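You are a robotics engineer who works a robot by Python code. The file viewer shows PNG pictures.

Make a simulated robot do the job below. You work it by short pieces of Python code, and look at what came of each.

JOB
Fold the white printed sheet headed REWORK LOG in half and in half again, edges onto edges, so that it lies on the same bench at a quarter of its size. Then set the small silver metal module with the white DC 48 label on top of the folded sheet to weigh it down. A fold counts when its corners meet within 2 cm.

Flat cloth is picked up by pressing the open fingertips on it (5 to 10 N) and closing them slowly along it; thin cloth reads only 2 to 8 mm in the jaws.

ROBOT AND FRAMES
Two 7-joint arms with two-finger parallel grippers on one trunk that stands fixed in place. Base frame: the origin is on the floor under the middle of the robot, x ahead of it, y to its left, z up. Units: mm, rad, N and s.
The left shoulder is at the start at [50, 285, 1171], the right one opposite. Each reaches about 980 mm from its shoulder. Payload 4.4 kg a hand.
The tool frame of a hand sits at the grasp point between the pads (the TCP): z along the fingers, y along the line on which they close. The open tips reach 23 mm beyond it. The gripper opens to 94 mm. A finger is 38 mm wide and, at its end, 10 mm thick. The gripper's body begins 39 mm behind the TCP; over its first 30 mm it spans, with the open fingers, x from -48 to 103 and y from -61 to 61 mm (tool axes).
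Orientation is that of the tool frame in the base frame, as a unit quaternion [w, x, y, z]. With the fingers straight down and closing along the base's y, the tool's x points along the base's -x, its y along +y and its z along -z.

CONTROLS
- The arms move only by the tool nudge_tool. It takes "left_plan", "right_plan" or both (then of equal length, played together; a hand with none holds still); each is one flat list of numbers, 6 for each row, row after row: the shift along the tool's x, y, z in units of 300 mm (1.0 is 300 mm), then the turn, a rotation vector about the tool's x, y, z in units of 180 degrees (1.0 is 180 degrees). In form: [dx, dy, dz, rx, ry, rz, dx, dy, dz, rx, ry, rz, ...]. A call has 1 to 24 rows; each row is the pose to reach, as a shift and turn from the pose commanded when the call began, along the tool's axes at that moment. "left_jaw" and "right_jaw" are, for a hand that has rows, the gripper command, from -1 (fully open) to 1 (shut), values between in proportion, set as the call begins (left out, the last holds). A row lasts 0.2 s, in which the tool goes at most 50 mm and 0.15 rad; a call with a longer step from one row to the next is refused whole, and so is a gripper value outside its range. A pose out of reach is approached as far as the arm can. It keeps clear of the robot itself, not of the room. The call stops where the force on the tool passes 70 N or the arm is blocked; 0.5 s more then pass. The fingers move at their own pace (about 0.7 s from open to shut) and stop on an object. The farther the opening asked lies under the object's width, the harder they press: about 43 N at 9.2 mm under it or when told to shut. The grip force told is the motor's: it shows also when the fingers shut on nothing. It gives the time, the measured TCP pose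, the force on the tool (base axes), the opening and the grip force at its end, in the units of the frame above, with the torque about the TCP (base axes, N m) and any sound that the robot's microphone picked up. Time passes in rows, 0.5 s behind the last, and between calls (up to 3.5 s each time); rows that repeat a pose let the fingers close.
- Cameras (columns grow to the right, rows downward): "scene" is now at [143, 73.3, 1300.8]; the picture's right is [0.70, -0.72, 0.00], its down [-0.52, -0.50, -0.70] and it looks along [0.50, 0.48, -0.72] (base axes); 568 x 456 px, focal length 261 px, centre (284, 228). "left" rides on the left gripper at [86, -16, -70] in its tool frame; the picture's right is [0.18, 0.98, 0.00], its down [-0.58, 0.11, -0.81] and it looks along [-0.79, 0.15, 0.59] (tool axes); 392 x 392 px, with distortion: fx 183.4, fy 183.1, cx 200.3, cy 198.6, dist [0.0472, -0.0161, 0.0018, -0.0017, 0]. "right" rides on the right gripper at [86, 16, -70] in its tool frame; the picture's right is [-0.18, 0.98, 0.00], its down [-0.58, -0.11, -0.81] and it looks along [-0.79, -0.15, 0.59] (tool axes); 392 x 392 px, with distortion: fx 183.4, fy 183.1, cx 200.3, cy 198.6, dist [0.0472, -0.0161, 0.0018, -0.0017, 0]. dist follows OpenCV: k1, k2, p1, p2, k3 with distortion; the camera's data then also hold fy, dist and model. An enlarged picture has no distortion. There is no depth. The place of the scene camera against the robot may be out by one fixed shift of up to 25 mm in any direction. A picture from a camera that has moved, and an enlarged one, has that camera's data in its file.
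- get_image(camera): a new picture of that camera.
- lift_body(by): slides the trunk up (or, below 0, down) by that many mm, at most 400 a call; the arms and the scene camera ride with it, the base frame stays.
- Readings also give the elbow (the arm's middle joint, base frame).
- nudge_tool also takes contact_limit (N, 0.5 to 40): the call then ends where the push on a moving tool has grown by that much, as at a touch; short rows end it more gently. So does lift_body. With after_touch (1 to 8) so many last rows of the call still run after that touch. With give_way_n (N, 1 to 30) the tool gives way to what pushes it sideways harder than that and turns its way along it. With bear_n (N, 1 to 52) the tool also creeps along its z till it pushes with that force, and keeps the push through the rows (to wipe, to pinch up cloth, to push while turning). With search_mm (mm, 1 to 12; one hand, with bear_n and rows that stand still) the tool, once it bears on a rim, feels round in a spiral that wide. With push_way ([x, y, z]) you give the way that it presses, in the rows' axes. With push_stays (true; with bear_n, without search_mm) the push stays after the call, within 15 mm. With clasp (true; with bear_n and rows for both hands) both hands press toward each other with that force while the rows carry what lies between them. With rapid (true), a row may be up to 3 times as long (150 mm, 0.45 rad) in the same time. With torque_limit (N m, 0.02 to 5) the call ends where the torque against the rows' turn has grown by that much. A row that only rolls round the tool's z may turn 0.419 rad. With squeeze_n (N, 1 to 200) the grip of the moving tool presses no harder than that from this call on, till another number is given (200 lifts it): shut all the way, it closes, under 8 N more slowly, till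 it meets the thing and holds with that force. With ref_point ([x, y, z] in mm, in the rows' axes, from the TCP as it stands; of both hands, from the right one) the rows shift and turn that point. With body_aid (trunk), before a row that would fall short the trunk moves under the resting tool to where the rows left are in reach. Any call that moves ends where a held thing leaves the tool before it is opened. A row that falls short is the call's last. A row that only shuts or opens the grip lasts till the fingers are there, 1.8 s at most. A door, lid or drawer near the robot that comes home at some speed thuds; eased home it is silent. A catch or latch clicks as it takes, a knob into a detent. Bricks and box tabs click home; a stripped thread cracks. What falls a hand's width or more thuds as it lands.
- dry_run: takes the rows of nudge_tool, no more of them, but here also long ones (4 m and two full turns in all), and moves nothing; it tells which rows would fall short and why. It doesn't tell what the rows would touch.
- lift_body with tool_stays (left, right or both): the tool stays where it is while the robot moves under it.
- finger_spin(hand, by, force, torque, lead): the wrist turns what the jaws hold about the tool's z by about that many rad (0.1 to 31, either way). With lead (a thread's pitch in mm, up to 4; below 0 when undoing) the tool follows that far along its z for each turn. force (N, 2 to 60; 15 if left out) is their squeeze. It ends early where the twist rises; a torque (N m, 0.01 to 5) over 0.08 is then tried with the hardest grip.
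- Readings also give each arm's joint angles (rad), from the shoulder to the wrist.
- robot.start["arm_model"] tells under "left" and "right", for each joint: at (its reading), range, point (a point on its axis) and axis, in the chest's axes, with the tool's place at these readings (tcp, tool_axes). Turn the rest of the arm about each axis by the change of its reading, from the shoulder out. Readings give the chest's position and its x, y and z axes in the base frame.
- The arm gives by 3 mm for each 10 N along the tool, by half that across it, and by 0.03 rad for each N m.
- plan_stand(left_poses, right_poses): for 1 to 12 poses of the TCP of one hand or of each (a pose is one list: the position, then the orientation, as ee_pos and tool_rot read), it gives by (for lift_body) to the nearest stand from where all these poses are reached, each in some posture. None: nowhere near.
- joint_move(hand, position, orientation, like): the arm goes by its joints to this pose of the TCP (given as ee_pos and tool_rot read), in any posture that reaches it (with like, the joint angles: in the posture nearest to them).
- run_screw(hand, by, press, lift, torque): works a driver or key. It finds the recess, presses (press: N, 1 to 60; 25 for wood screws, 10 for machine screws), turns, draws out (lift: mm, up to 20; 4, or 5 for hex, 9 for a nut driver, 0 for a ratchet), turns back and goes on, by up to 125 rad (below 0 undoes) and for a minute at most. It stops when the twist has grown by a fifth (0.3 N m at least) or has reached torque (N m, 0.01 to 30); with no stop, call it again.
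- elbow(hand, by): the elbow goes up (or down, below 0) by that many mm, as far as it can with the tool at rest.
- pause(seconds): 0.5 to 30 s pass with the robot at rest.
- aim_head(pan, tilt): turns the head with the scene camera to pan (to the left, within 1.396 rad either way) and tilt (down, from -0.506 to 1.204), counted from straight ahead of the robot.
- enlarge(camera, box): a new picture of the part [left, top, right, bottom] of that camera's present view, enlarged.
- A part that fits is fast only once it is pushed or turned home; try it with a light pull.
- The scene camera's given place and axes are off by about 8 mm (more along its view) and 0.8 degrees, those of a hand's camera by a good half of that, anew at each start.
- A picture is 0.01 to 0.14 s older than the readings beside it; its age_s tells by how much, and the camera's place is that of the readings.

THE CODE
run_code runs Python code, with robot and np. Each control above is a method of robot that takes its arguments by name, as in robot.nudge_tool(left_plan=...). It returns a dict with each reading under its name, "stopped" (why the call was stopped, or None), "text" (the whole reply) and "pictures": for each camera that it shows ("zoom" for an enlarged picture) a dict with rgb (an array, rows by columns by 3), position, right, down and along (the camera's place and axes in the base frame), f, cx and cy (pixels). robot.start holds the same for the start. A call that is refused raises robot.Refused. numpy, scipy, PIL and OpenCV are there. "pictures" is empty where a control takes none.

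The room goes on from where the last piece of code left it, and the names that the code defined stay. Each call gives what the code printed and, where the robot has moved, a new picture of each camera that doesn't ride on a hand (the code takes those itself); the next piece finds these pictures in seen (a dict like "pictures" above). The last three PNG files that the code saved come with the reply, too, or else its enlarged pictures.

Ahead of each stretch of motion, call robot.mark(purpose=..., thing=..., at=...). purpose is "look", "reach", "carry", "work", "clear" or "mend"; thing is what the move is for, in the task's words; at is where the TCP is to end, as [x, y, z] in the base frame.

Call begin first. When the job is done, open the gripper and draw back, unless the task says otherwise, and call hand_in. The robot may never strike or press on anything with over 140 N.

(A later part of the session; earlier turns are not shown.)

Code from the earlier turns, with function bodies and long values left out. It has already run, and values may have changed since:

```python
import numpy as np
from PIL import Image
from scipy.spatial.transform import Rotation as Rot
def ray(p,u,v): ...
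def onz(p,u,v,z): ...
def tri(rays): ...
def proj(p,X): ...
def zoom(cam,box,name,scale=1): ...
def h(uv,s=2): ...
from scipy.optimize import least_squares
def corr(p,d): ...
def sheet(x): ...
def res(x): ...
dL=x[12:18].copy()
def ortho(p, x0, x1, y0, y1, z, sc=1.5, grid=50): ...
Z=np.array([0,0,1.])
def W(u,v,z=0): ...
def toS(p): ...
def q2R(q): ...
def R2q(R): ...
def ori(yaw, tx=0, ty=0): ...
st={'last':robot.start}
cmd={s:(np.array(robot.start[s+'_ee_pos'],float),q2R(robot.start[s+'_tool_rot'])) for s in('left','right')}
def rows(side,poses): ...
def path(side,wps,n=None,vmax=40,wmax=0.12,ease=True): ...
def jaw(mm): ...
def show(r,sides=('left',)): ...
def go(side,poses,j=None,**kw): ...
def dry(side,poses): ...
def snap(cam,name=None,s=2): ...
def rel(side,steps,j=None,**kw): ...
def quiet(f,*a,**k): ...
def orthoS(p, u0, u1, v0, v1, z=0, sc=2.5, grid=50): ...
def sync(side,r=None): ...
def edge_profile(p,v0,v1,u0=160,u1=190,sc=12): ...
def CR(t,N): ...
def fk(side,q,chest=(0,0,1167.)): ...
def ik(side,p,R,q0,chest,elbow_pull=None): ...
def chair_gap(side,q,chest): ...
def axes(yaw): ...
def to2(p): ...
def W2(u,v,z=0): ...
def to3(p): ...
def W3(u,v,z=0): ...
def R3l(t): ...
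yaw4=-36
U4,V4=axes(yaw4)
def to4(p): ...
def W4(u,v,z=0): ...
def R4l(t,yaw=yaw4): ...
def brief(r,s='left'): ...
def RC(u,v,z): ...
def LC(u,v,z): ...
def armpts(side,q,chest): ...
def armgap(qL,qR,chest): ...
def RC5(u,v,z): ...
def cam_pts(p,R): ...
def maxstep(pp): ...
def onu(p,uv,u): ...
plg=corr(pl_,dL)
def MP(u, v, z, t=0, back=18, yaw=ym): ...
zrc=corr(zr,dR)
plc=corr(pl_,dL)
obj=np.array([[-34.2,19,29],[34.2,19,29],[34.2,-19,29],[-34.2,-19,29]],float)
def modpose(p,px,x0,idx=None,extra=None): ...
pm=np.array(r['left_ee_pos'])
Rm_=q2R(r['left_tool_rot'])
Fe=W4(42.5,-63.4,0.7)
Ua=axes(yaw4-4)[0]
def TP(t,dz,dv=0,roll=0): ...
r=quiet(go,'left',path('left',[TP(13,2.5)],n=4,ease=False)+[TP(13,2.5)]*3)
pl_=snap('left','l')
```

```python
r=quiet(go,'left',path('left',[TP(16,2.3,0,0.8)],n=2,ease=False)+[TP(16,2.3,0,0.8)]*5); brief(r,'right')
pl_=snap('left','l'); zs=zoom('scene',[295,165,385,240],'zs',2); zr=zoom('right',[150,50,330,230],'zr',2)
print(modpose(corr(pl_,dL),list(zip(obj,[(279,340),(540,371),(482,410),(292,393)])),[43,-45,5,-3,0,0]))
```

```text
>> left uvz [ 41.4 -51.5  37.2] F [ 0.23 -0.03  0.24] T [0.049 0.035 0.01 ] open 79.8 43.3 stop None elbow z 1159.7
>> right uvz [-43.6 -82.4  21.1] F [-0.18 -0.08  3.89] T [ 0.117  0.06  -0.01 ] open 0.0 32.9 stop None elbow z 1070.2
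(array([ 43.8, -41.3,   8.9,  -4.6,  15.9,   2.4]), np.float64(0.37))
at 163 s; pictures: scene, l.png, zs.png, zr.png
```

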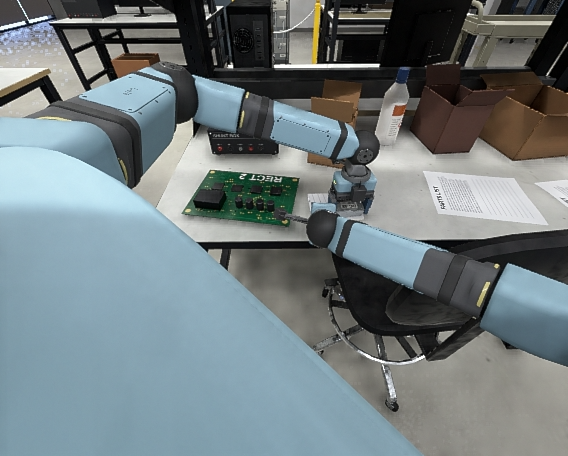

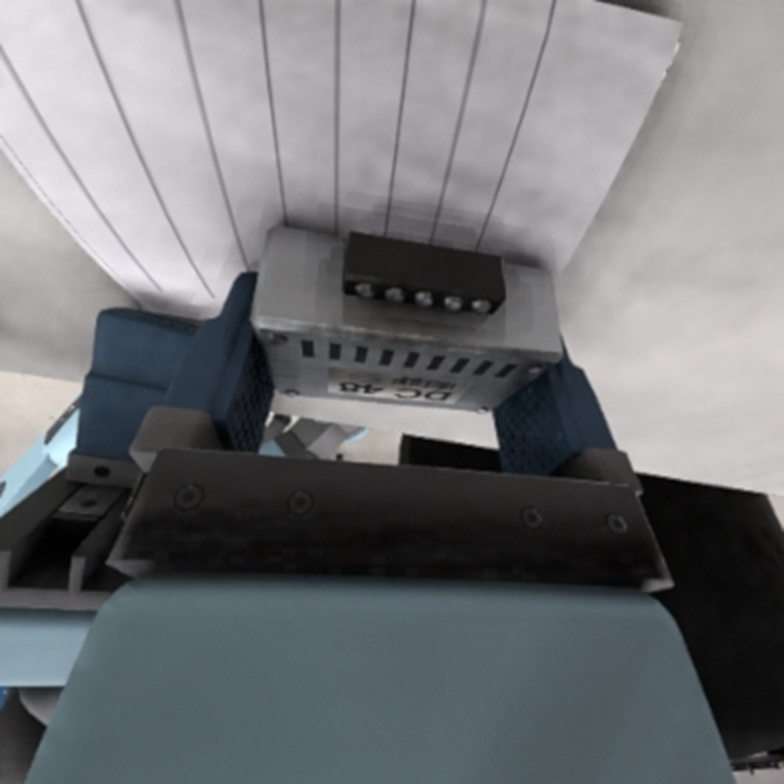

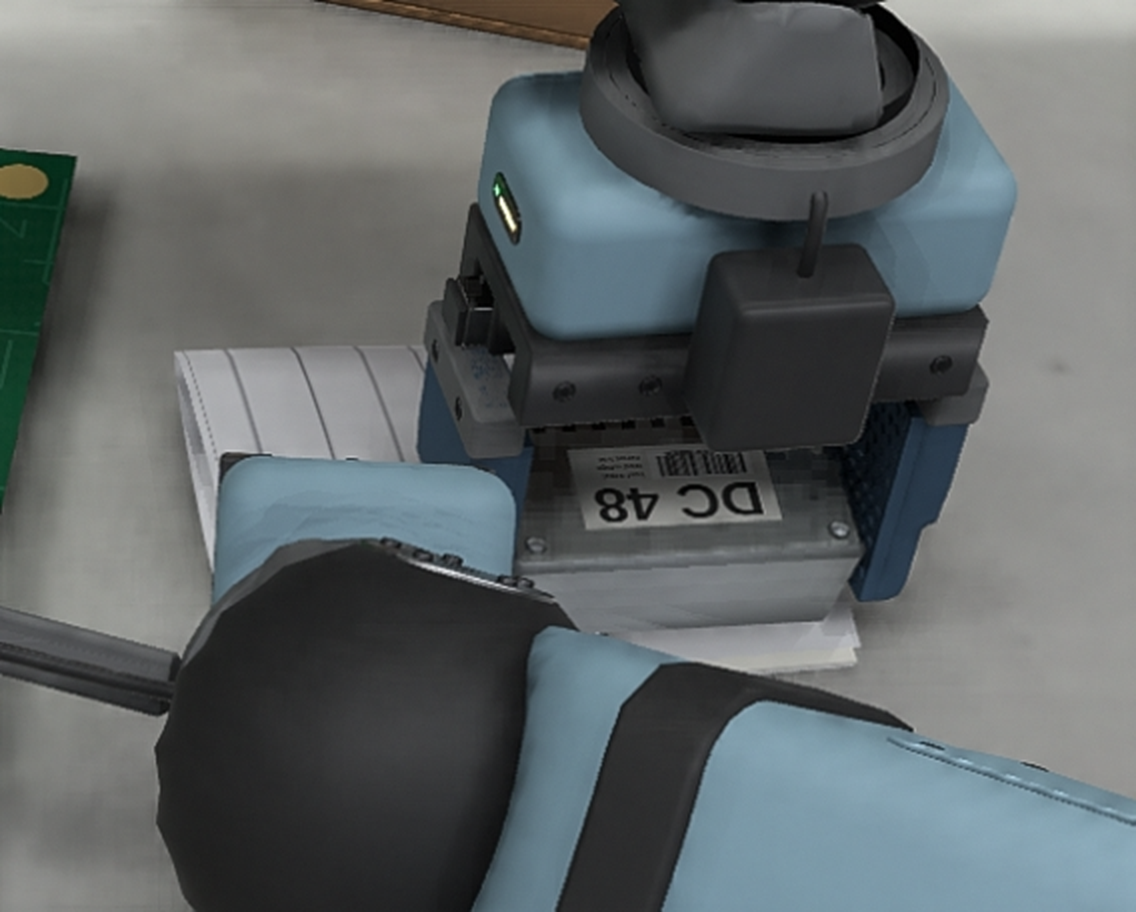

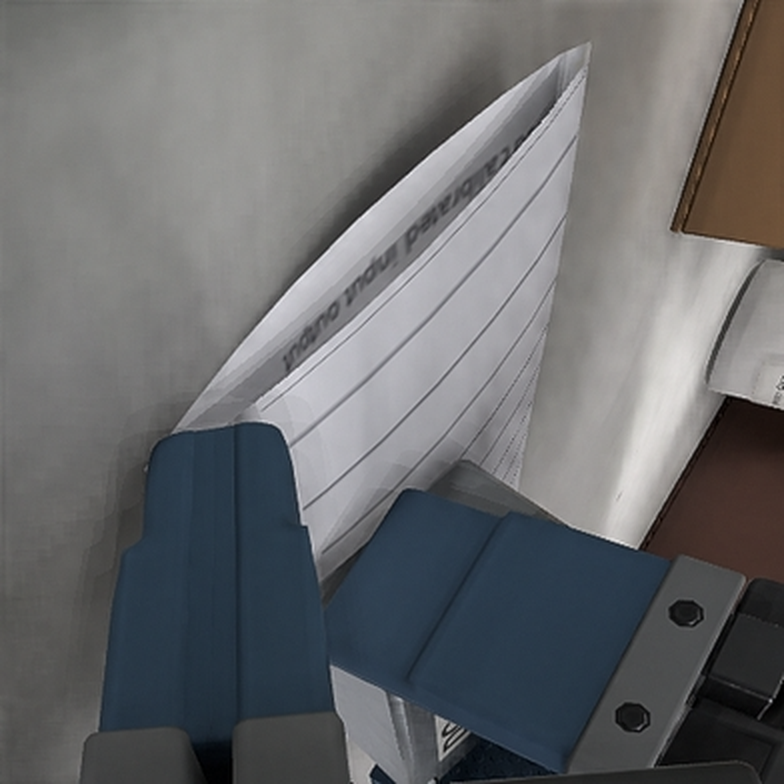

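```python
r=robot.pause(seconds=3);st['last']=r;print(r['text'][:420])
r=robot.pause(seconds=3);st['last']=r;print(r['text'][:420])
pl_=snap('left','l'); zs=zoom('scene',[295,165,385,240],'zs',2); zr=zoom('right',[150,50,330,230],'zr',2)
```

```text
time_s: 166.0
left_ee_pos: [617.3, 323.3, 878.4]
left_tool_rot: [0.0, 0.902, 0.433, -0.01]
left_force: [-0.4, -0.9, -0.9]
left_mean force: [-0.22, -0.63, 0.27]
left_torque: [0.03, 0.02, 0.02]
left_opening: 79.8
left_finger_force: 42.9
left_joint angles: [1.445, 0.843, -1.782, 1.621, 1.489, -1.278, -1.452]
left_elbow: [339.9, 584.2, 1159.7]
right_ee_pos: [530.3, 348.0, 862.7]
right_tool_rot: [0.187, 0.38, 0.814, 0.399
time_s: 169.0
left_ee_pos: [617.3, 323.3, 878.4]
left_tool_rot: [0.0, 0.902, 0.433, -0.01]
left_force: [-0.1, -0.3, 0.3]
left_mean force: [-0.22, -0.25, 0.11]
left_torque: [0.05, -0.01, 0.01]
left_opening: 79.8
left_finger_force: 43.0
left_joint angles: [1.443, 0.843, -1.782, 1.621, 1.489, -1.278, -1.45]
left_elbow: [339.9, 584.2, 1159.7]
right_ee_pos: [530.3, 348.0, 862.7]
right_tool_rot: [0.187, 0.38, 0.814, 0.399]
at 169 s; pictures: scene, l.png, zs.png, zr.png
```

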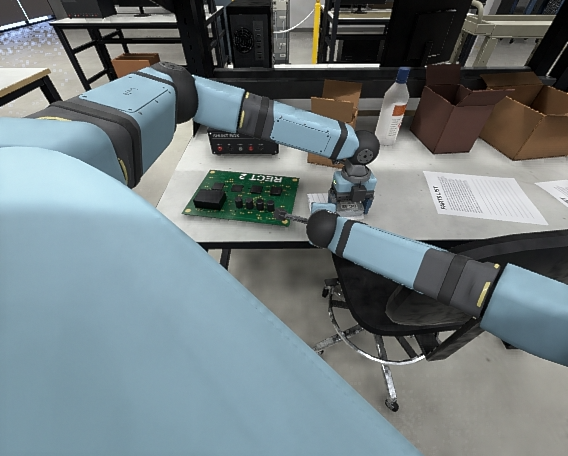

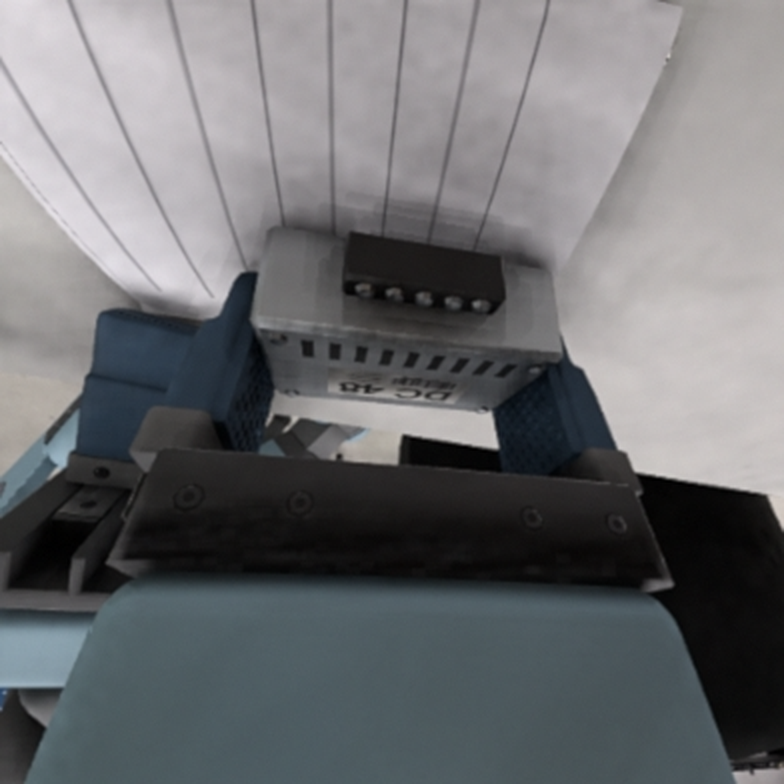

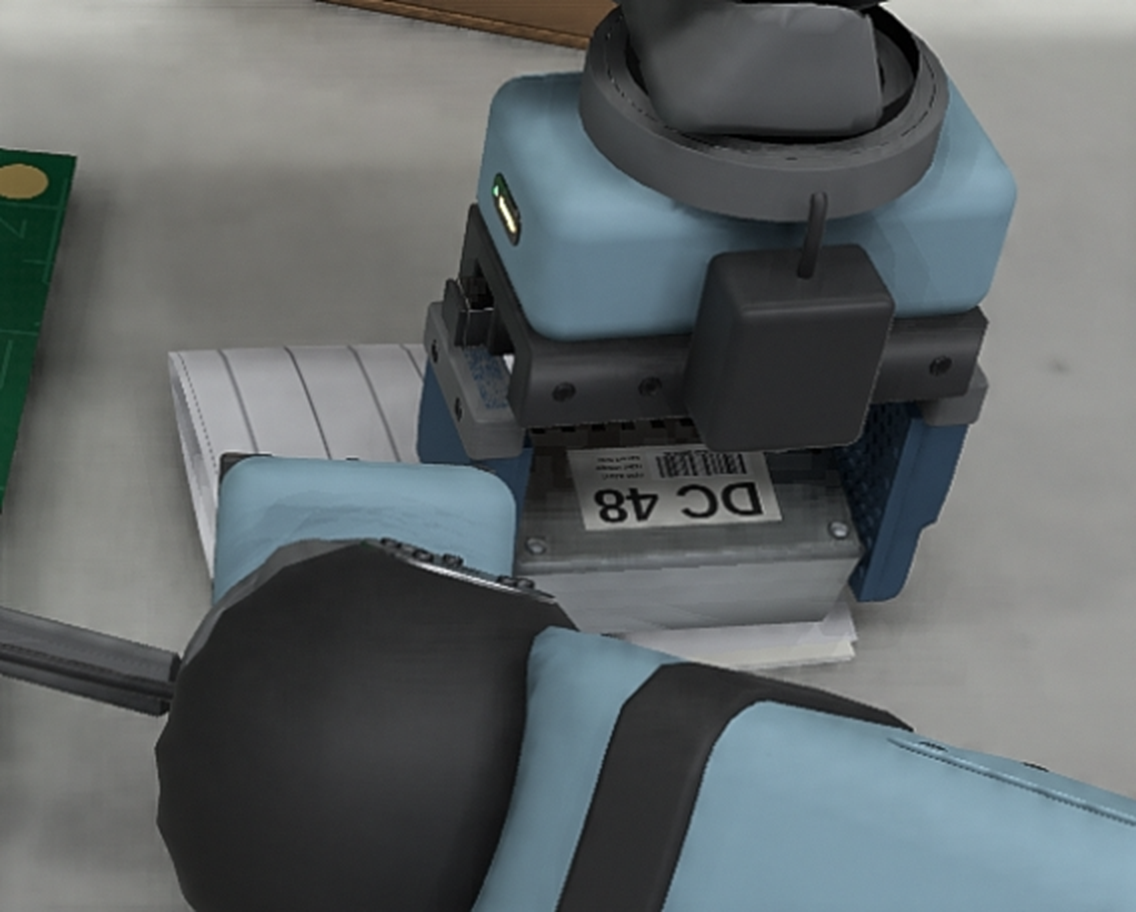

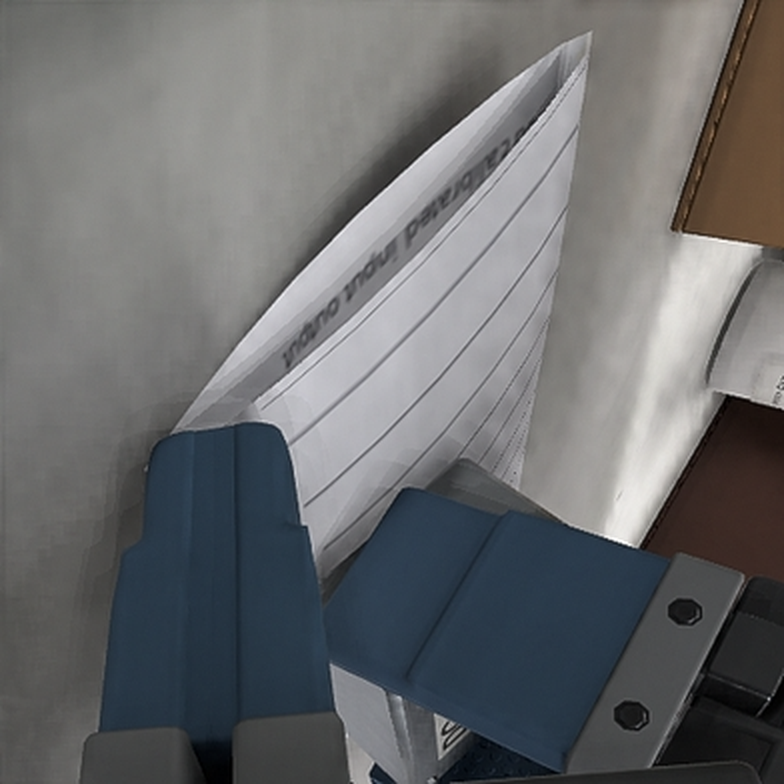

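```python
pm=np.array(r['left_ee_pos']);Rm_=q2R(r['left_tool_rot'])
xm,_=modpose(corr(pl_,dL),list(zip(obj,[(279,340),(540,371),(482,410),(292,393)])),[43,-45,5,-3,0,0]);print(xm)
def MR(x): return Rot.from_euler('z',yaw4,degrees=True)*Rot.from_euler('ZXY',x[3:6],degrees=True)
Rin=MR(xm).inv()*Rm_; pin=MR(xm).inv().apply(pm-W4(*xm[:3]))
def MT(u,v,z,yw=-3,t=0,roll=0):
    Q=MR([0,0,0,yw,t,roll]); return (W4(u,v,z)+Q.apply(pin),Q*Rin)
print(to4(MT(38,-23,4)[0]))
robot.mark(purpose='work',thing='REWORK LOG sheet: press the second fold flat with the module',at=[float(a) for a in MT(38,-23,3)[0]])
pp=path('left',[MT(43,-40,20,-4,6,1),MT(40,-31,25),MT(38,-23,21),MT(38,-23,10)],vmax=9,wmax=.06);print(len(pp))
r=quiet(go,'left',pp)
r=quiet(go,'left',path('left',[MT(38,-23,2)],n=3,ease=False)+[MT(38,-23,2)]*4,contact_limit=12)
pl_=snap('left','l'); zs=zoom('scene',[295,165,385,240],'zs',2); zr=zoom('right',[150,50,330,230],'zr',2)
```

```text
[ 43.8 -41.2   8.6  -4.6  15.9   2.4]
[ 35.03485974 -24.9824601   33.94055283]
10
>> left uvz [ 36.3 -25.2  39.9] F [-0.23 -0.54  3.1 ] T [ 0.047  0.071 -0.02 ] open 79.8 43.0 stop None elbow z 1148.1
>> left uvz [ 36.3 -26.2  34.7] F [-0.27 -1.73  8.4 ] T [0.135 0.086 0.02 ] open 79.8 43.3 stop None elbow z 1143.7
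at 173 s; pictures: scene, l.png, zs.png, zr.png
```

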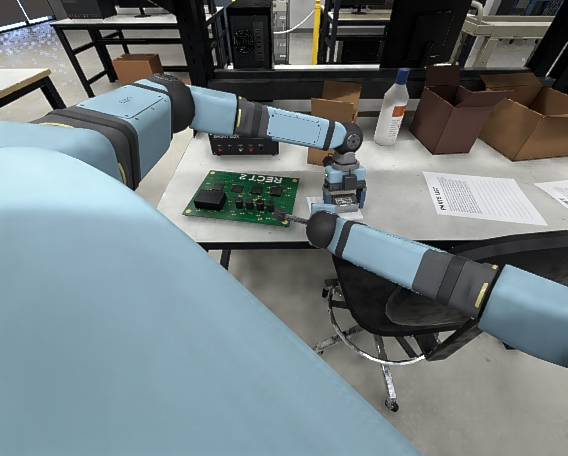

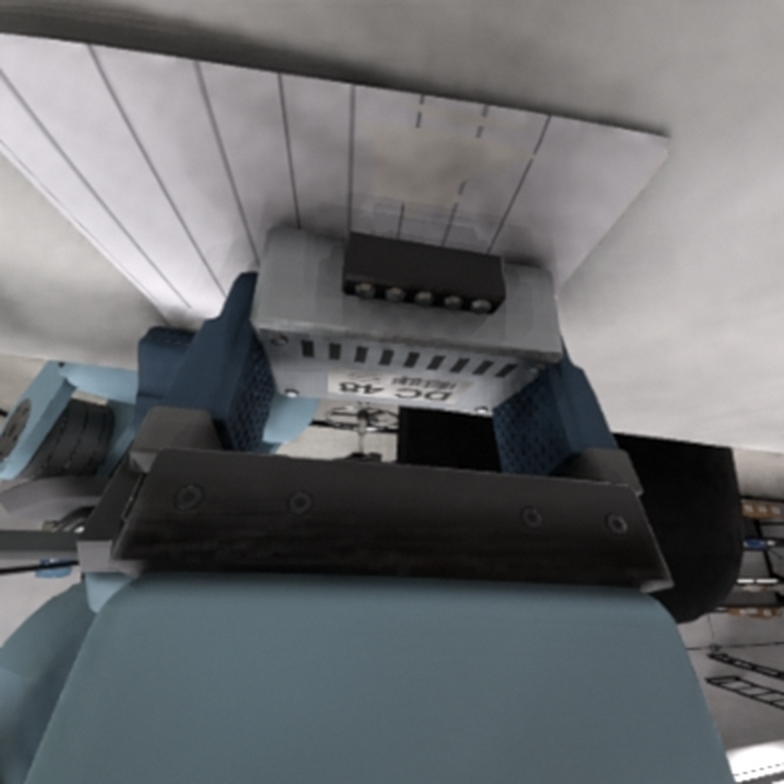

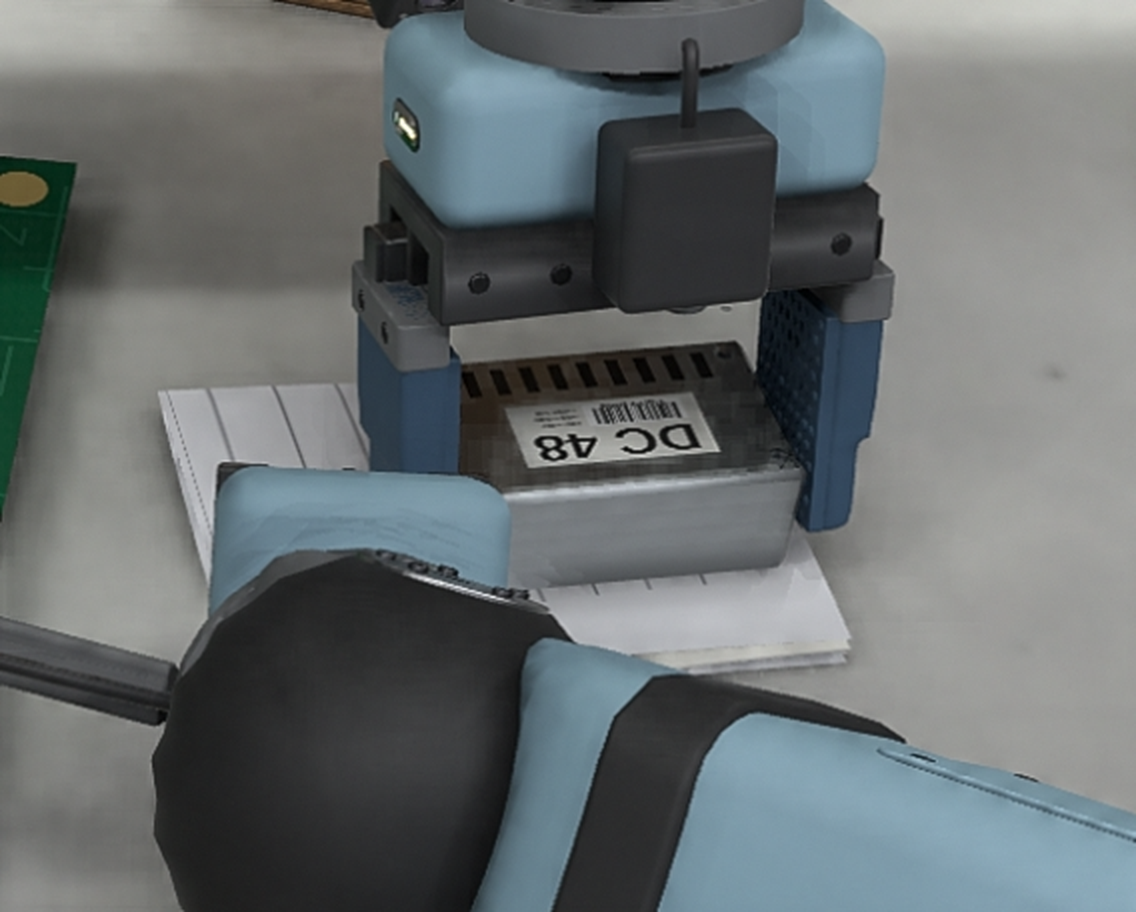

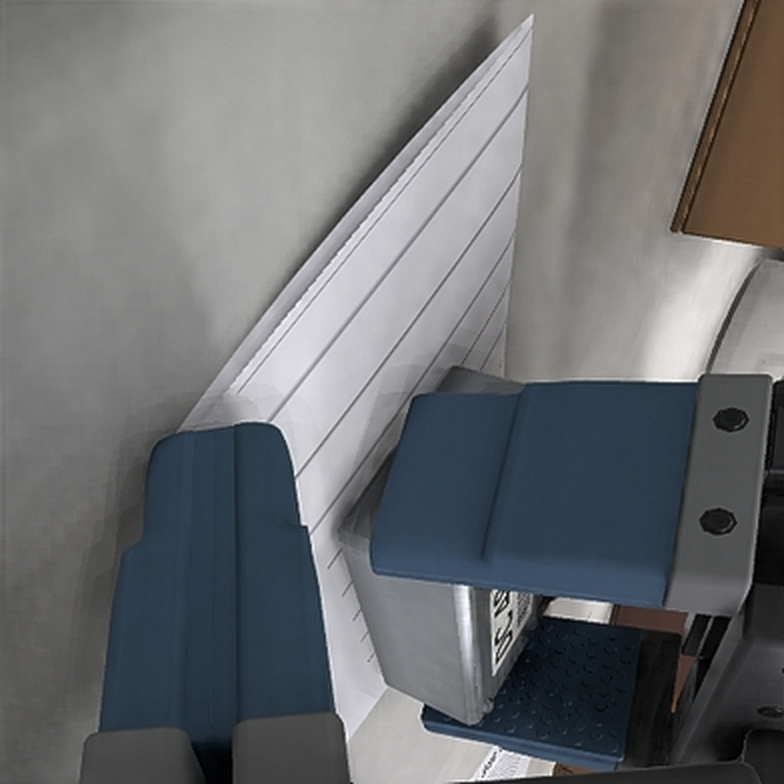

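```python
def pz(s):
    r=robot.pause(seconds=s);st['last']=r;brief(r,'left');return r
r=pz(4);r=pz(4);r=pz(4)
pl_=snap('left','l'); zs=zoom('scene',[295,165,385,240],'zs',2); zr=zoom('right',[150,40,330,220],'zr',2)
```

```text
>> left uvz [ 36.4 -26.3  34.7] F [ 0.46 -1.96  8.58] T [0.172 0.137 0.02 ] open 79.8 43.0 stop None elbow z 1143.7
>> left uvz [ 36.4 -26.3  34.7] F [ 0.47 -1.71  8.34] T [0.15  0.134 0.03 ] open 79.8 42.7 stop None elbow z 1143.7
>> left uvz [ 36.4 -26.3  34.7] F [ 0.41 -1.87  8.46] T [0.196 0.105 0.05 ] open 79.8 43.2 stop None elbow z 1143.7
at 186 s; pictures: scene, l.png, zs.png, zr.png
```

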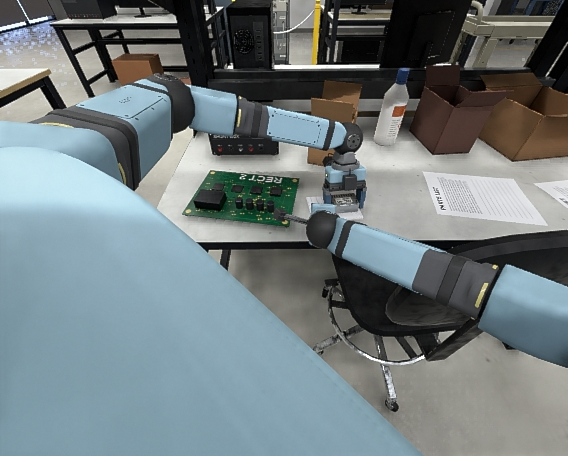

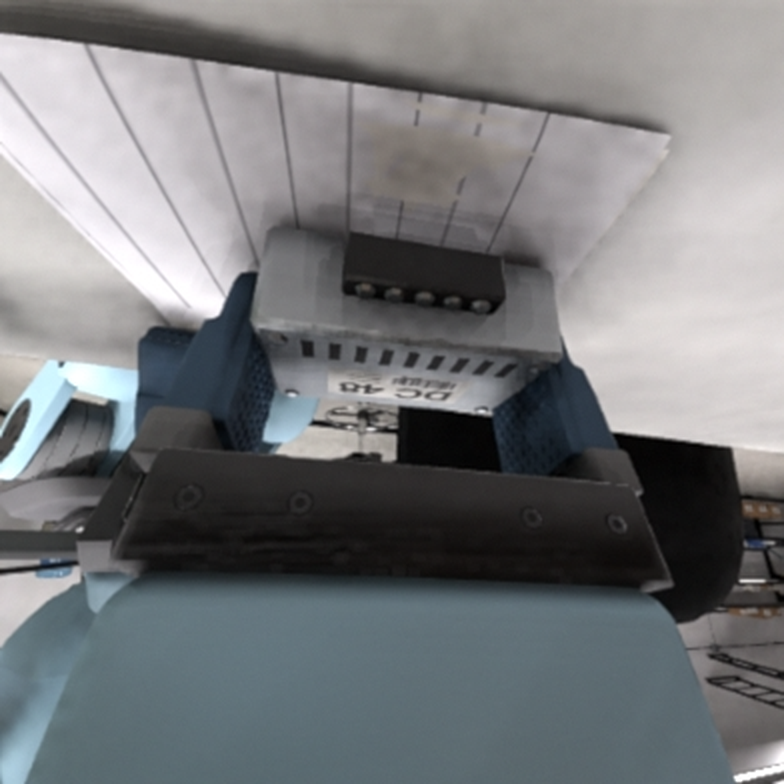

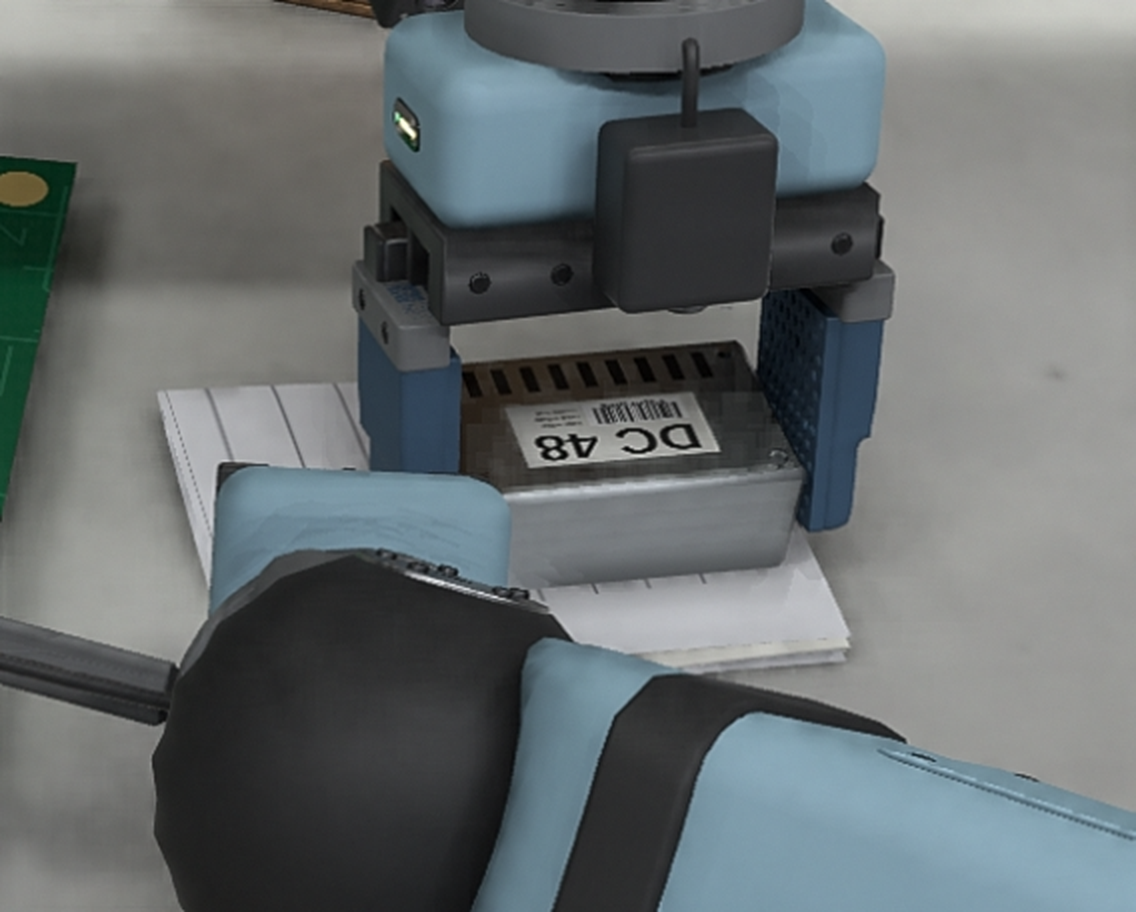

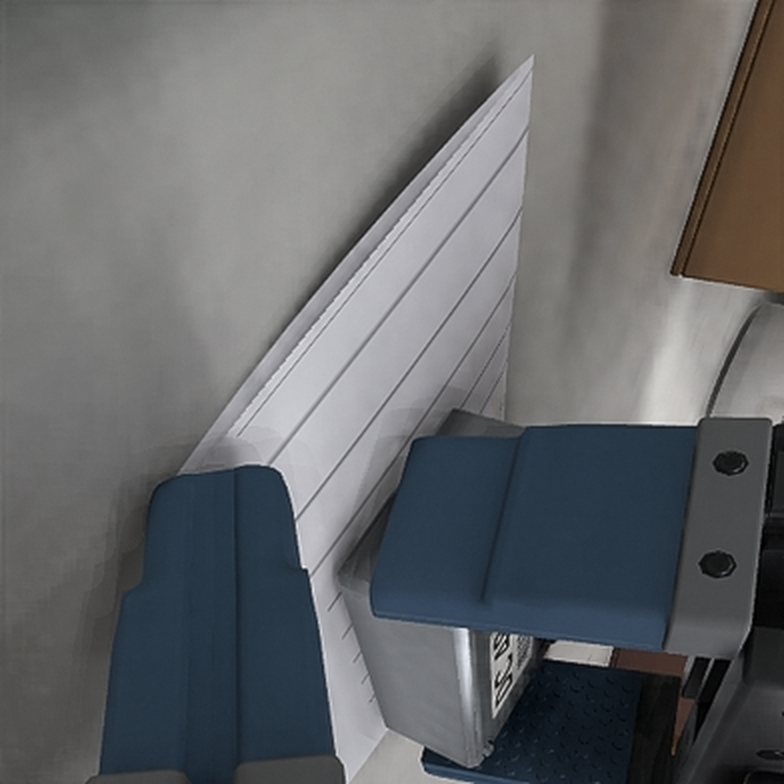

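```python
Image.fromarray(zrc['rgb']).resize((1176,1176),Image.LANCZOS).save('a.png')
def onplane(p,uv,P0,N,s=2):
    o,d=ray(p,*h(uv,s));t=((P0-o)@N)/(d@N);return to4(o+t*d)
N=axes(yaw4-4)[0];P0=W4(-55,-74,1)
prev=None
for uv in[(114,485),(200,385),(300,278),(380,198),(460,125),(520,84),(553,73),(565,96),(556,150),(515,228),(468,288),(400,348),(295,415)]:
    q=onplane(zrc,uv,P0,N);print(uv,q.round(1),None if prev is None else np.linalg.norm(q-prev).round(1));prev=q
```

```text
(114, 485) [-55.  -73.9   0.3] None
(200, 385) [-53.6 -54.1   1.4] 19.9
(300, 278) [-52.  -30.9   3.9] 23.4
(380, 198) [-50.7 -12.3   6.7] 18.9
(460, 125) [-49.4   5.7  10.5] 18.4
(520, 84) [-48.7  16.4  15. ] 11.6
(553, 73) [-48.5  19.6  18.9] 5.0
(565, 96) [-48.8  14.5  23.2] 6.7
(556, 150) [-49.6   2.7  27.4] 12.6
(515, 228) [-50.8 -13.7  29.3] 16.6
(468, 288) [-51.6 -26.   28.7] 12.4
(400, 348) [-52.5 -38.7  25.5] 13.1
(295, 415) [-53.6 -53.9  18.1] 16.9
at 186 s; pictures: a.png
```

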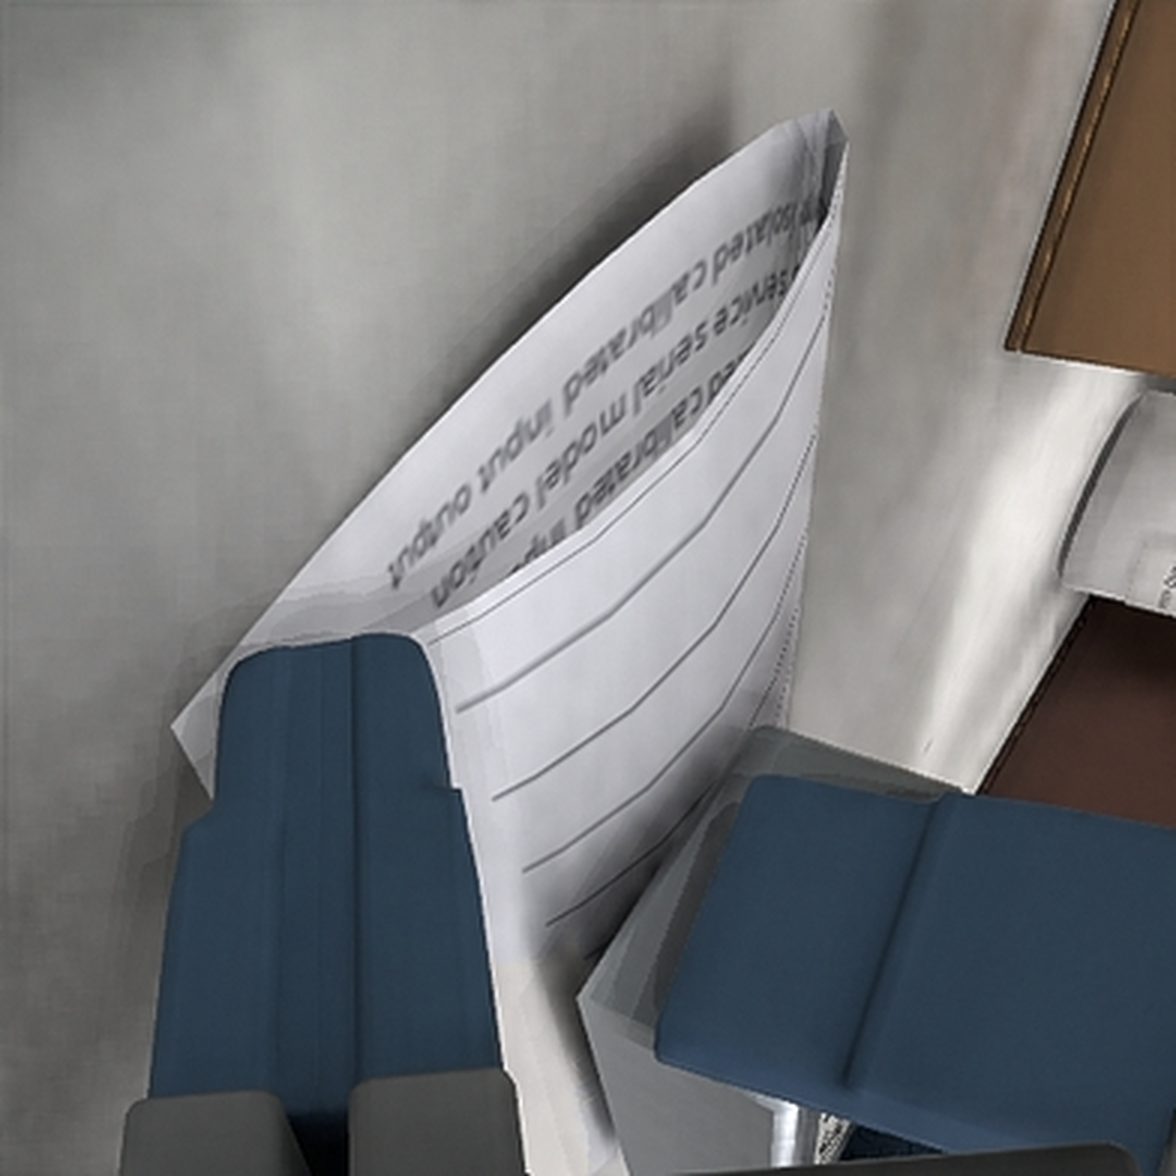

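```python
robot.mark(purpose='carry',thing='DC 48 module: seat it on the folded sheet',at=[float(a) for a in MT(40,-31,14,-3,13,2)[0]])
pp=path('left',[MT(38.5,-25,14,-3,4,1),MT(40,-31,15,-3,11,2),MT(40,-31,13.5,-3,13,2)],vmax=5,wmax=.05);print(len(pp))
r=quiet(go,'left',pp); r=pz(2); brief(r,'right')
pl_=snap('left','l'); zs=zoom('scene',[295,165,385,240],'zs',2); zr=zoom('right',[150,40,330,220],'zr',2)
print(modpose(corr(pl_,dL),list(zip(obj,[(279,340),(540,371),(482,410),(292,393)])),[43,-45,5,-3,0,0]))
```

```text
9
>> left uvz [ 39.1 -41.5  41.1] F [-0.43 -0.43 -0.2 ] T [-0.007  0.044 -0.01 ] open 79.8 43.4 stop None elbow z 1163.3
>> left uvz [ 39.  -40.9  40.7] F [-0.12 -0.37  0.03] T [0.045 0.057 0.   ] open 79.8 42.9 stop None elbow z 1163.3
>> right uvz [-44.  -82.3  21.1] F [0.41 0.47 3.43] T [ 0.084 -0.013 -0.02 ] open 0.0 33.2 stop None elbow z 1067.9
(array([ 40.3, -32. ,  13.6,  -2.8,  13.2,   1.9]), np.float64(0.37))
at 190 s; pictures: scene, l.png, zs.png, zr.png
```

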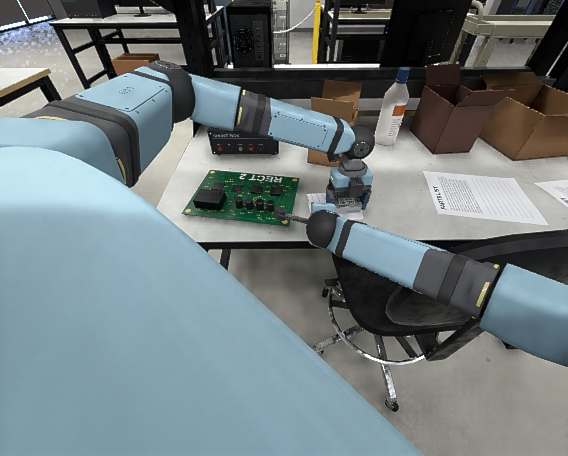

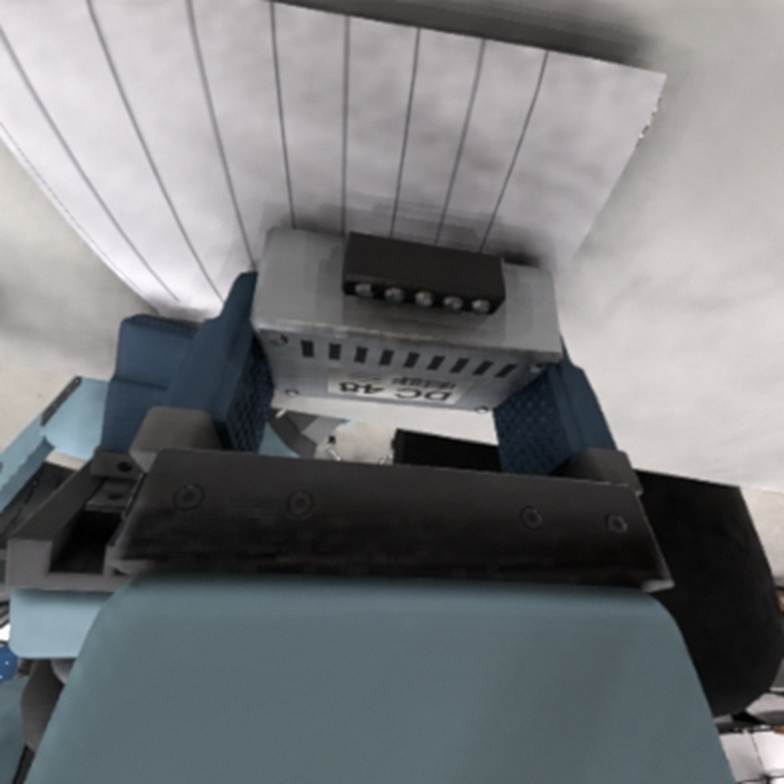

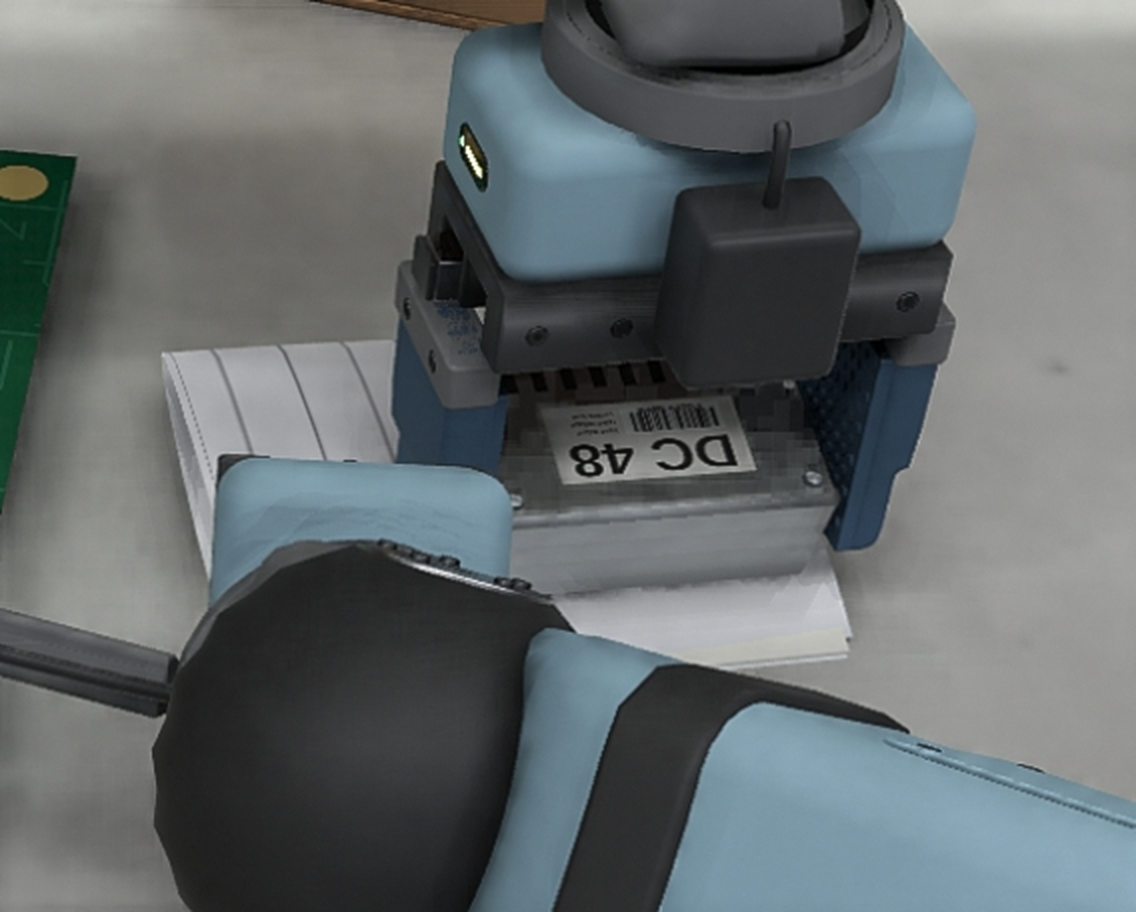

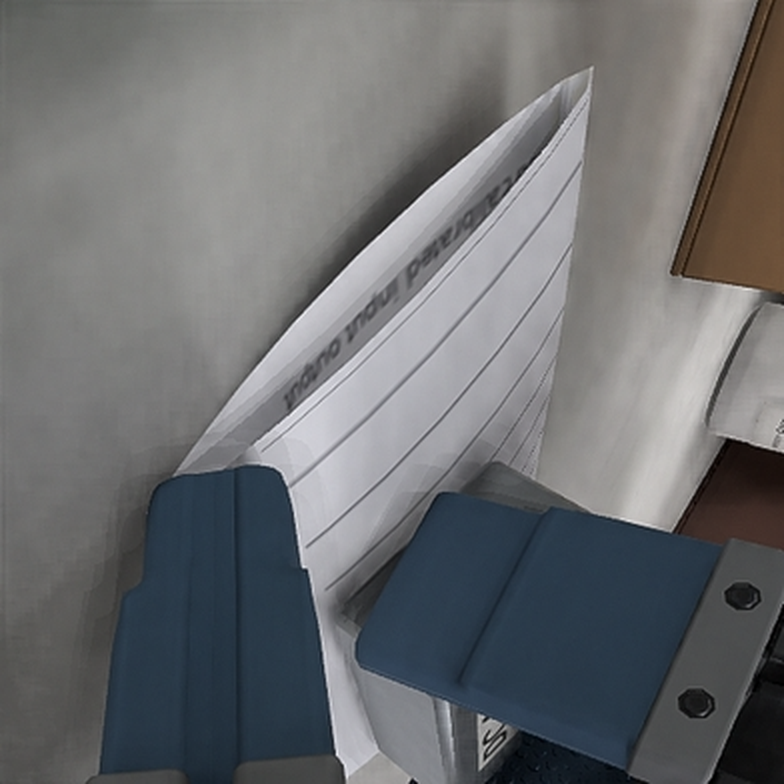

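```python
robot.mark(purpose='clear',thing='DC 48 module: let go',at=[float(a) for a in cmd['left'][0]])
r=quiet(go,'left',[cmd['left']]*3,jaw(88))
pl_=snap('left','l'); zs=zoom('scene',[295,165,385,240],'zs',2); zr=zoom('right',[150,40,330,220],'zr',2)
```

```text
>> left uvz [ 39.1 -41.1  41.2] F [ 0.08 -0.02  0.09] T [ 0.04   0.029 -0.03 ] open 87.5 0.0 stop None elbow z 1163.3
at 191 s; pictures: scene, l.png, zs.png, zr.png
```

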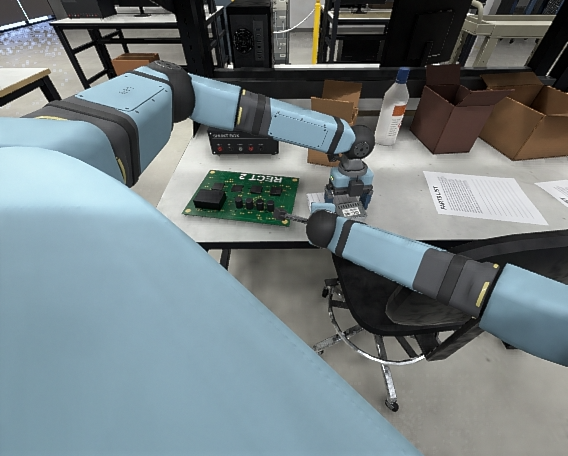

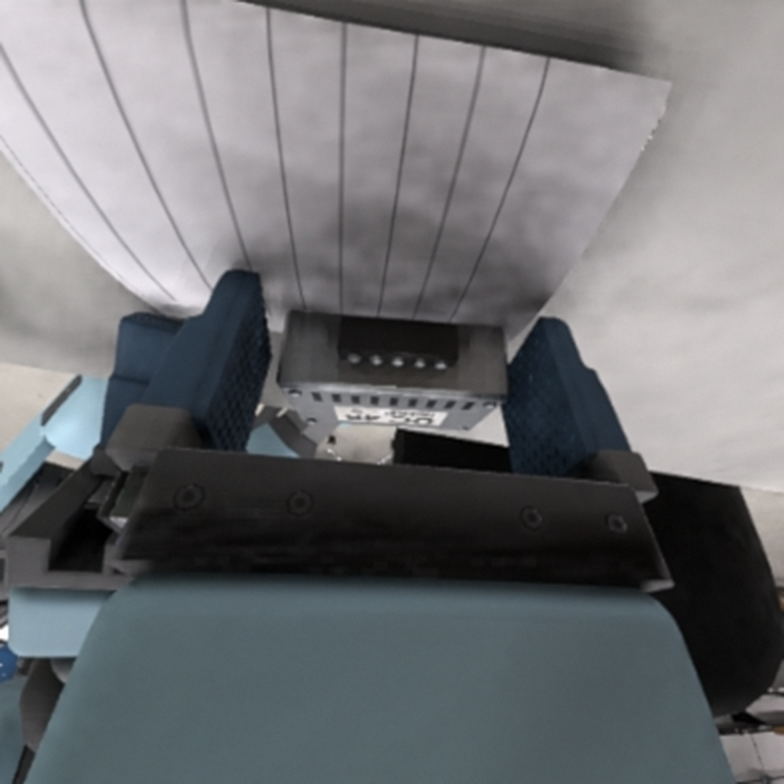

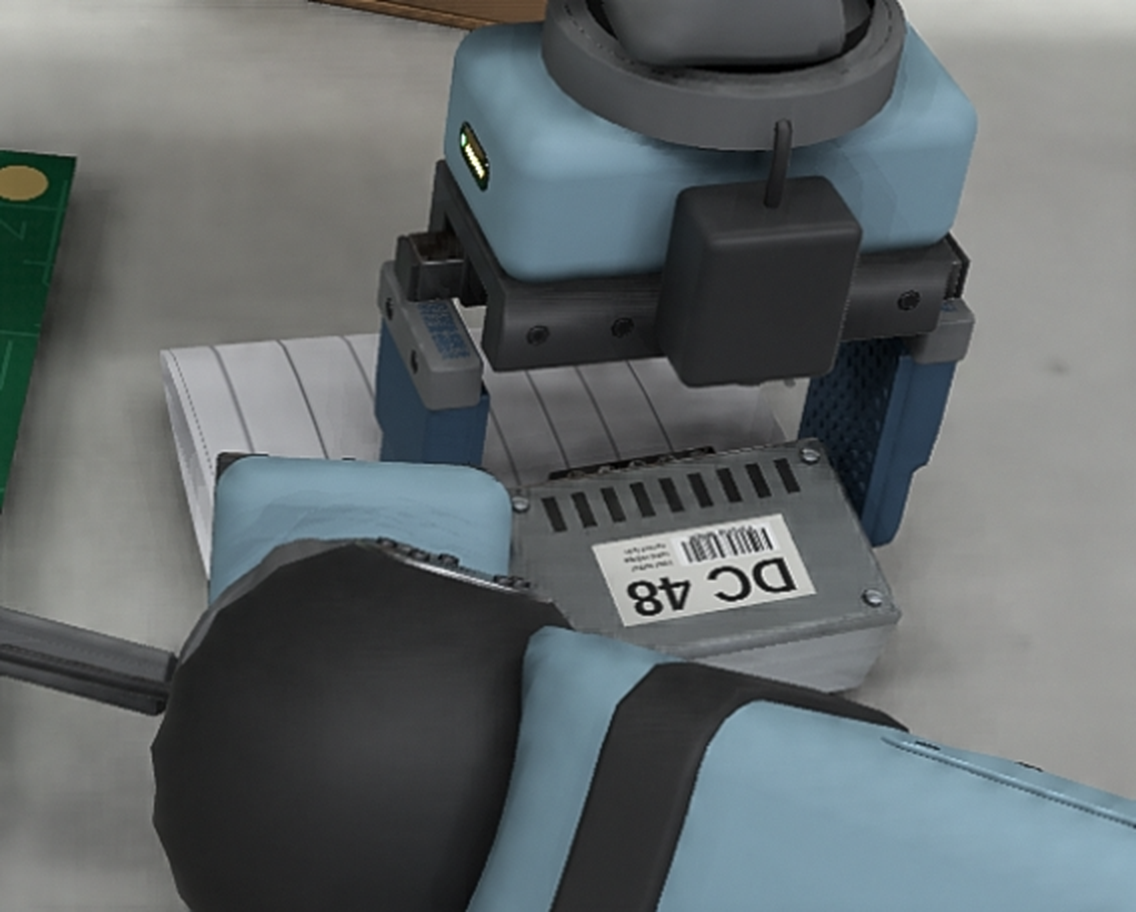

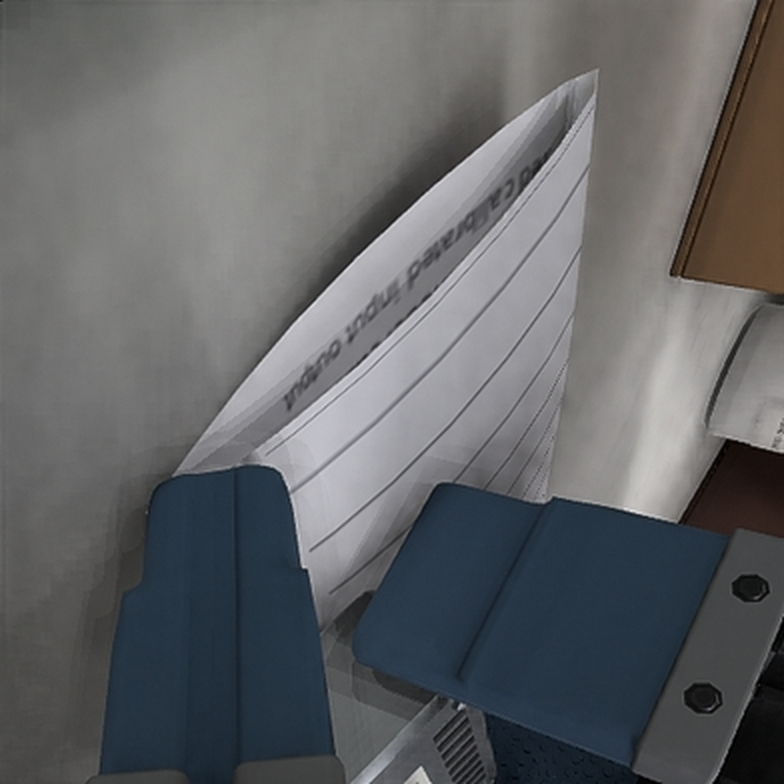

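```python
x1=modpose(corr(pl_,dL),list(zip(obj,[(294,392),(490,404),(465,427),(313,423)])),[43,-60,8,0,15,0]);print(x1)
zl=zoom('left',[130,145,270,225],'zl',2)
r=pz(5)
zl2=zoom('left',[130,145,270,225],'zl2',2); zs=zoom('scene',[295,165,385,240],'zs',2)
```

```text
(array([ 42.9, -67.2,   4.8,   5.4,  13.9,  -0.1]), np.float64(0.74))
>> left uvz [ 39.  -41.2  41.3] F [0.24 0.01 0.58] T [-0.001  0.036 -0.02 ] open 87.5 0.0 stop None elbow z 1163.3
at 197 s; pictures: scene, zl.png, zl2.png, zs.png
```

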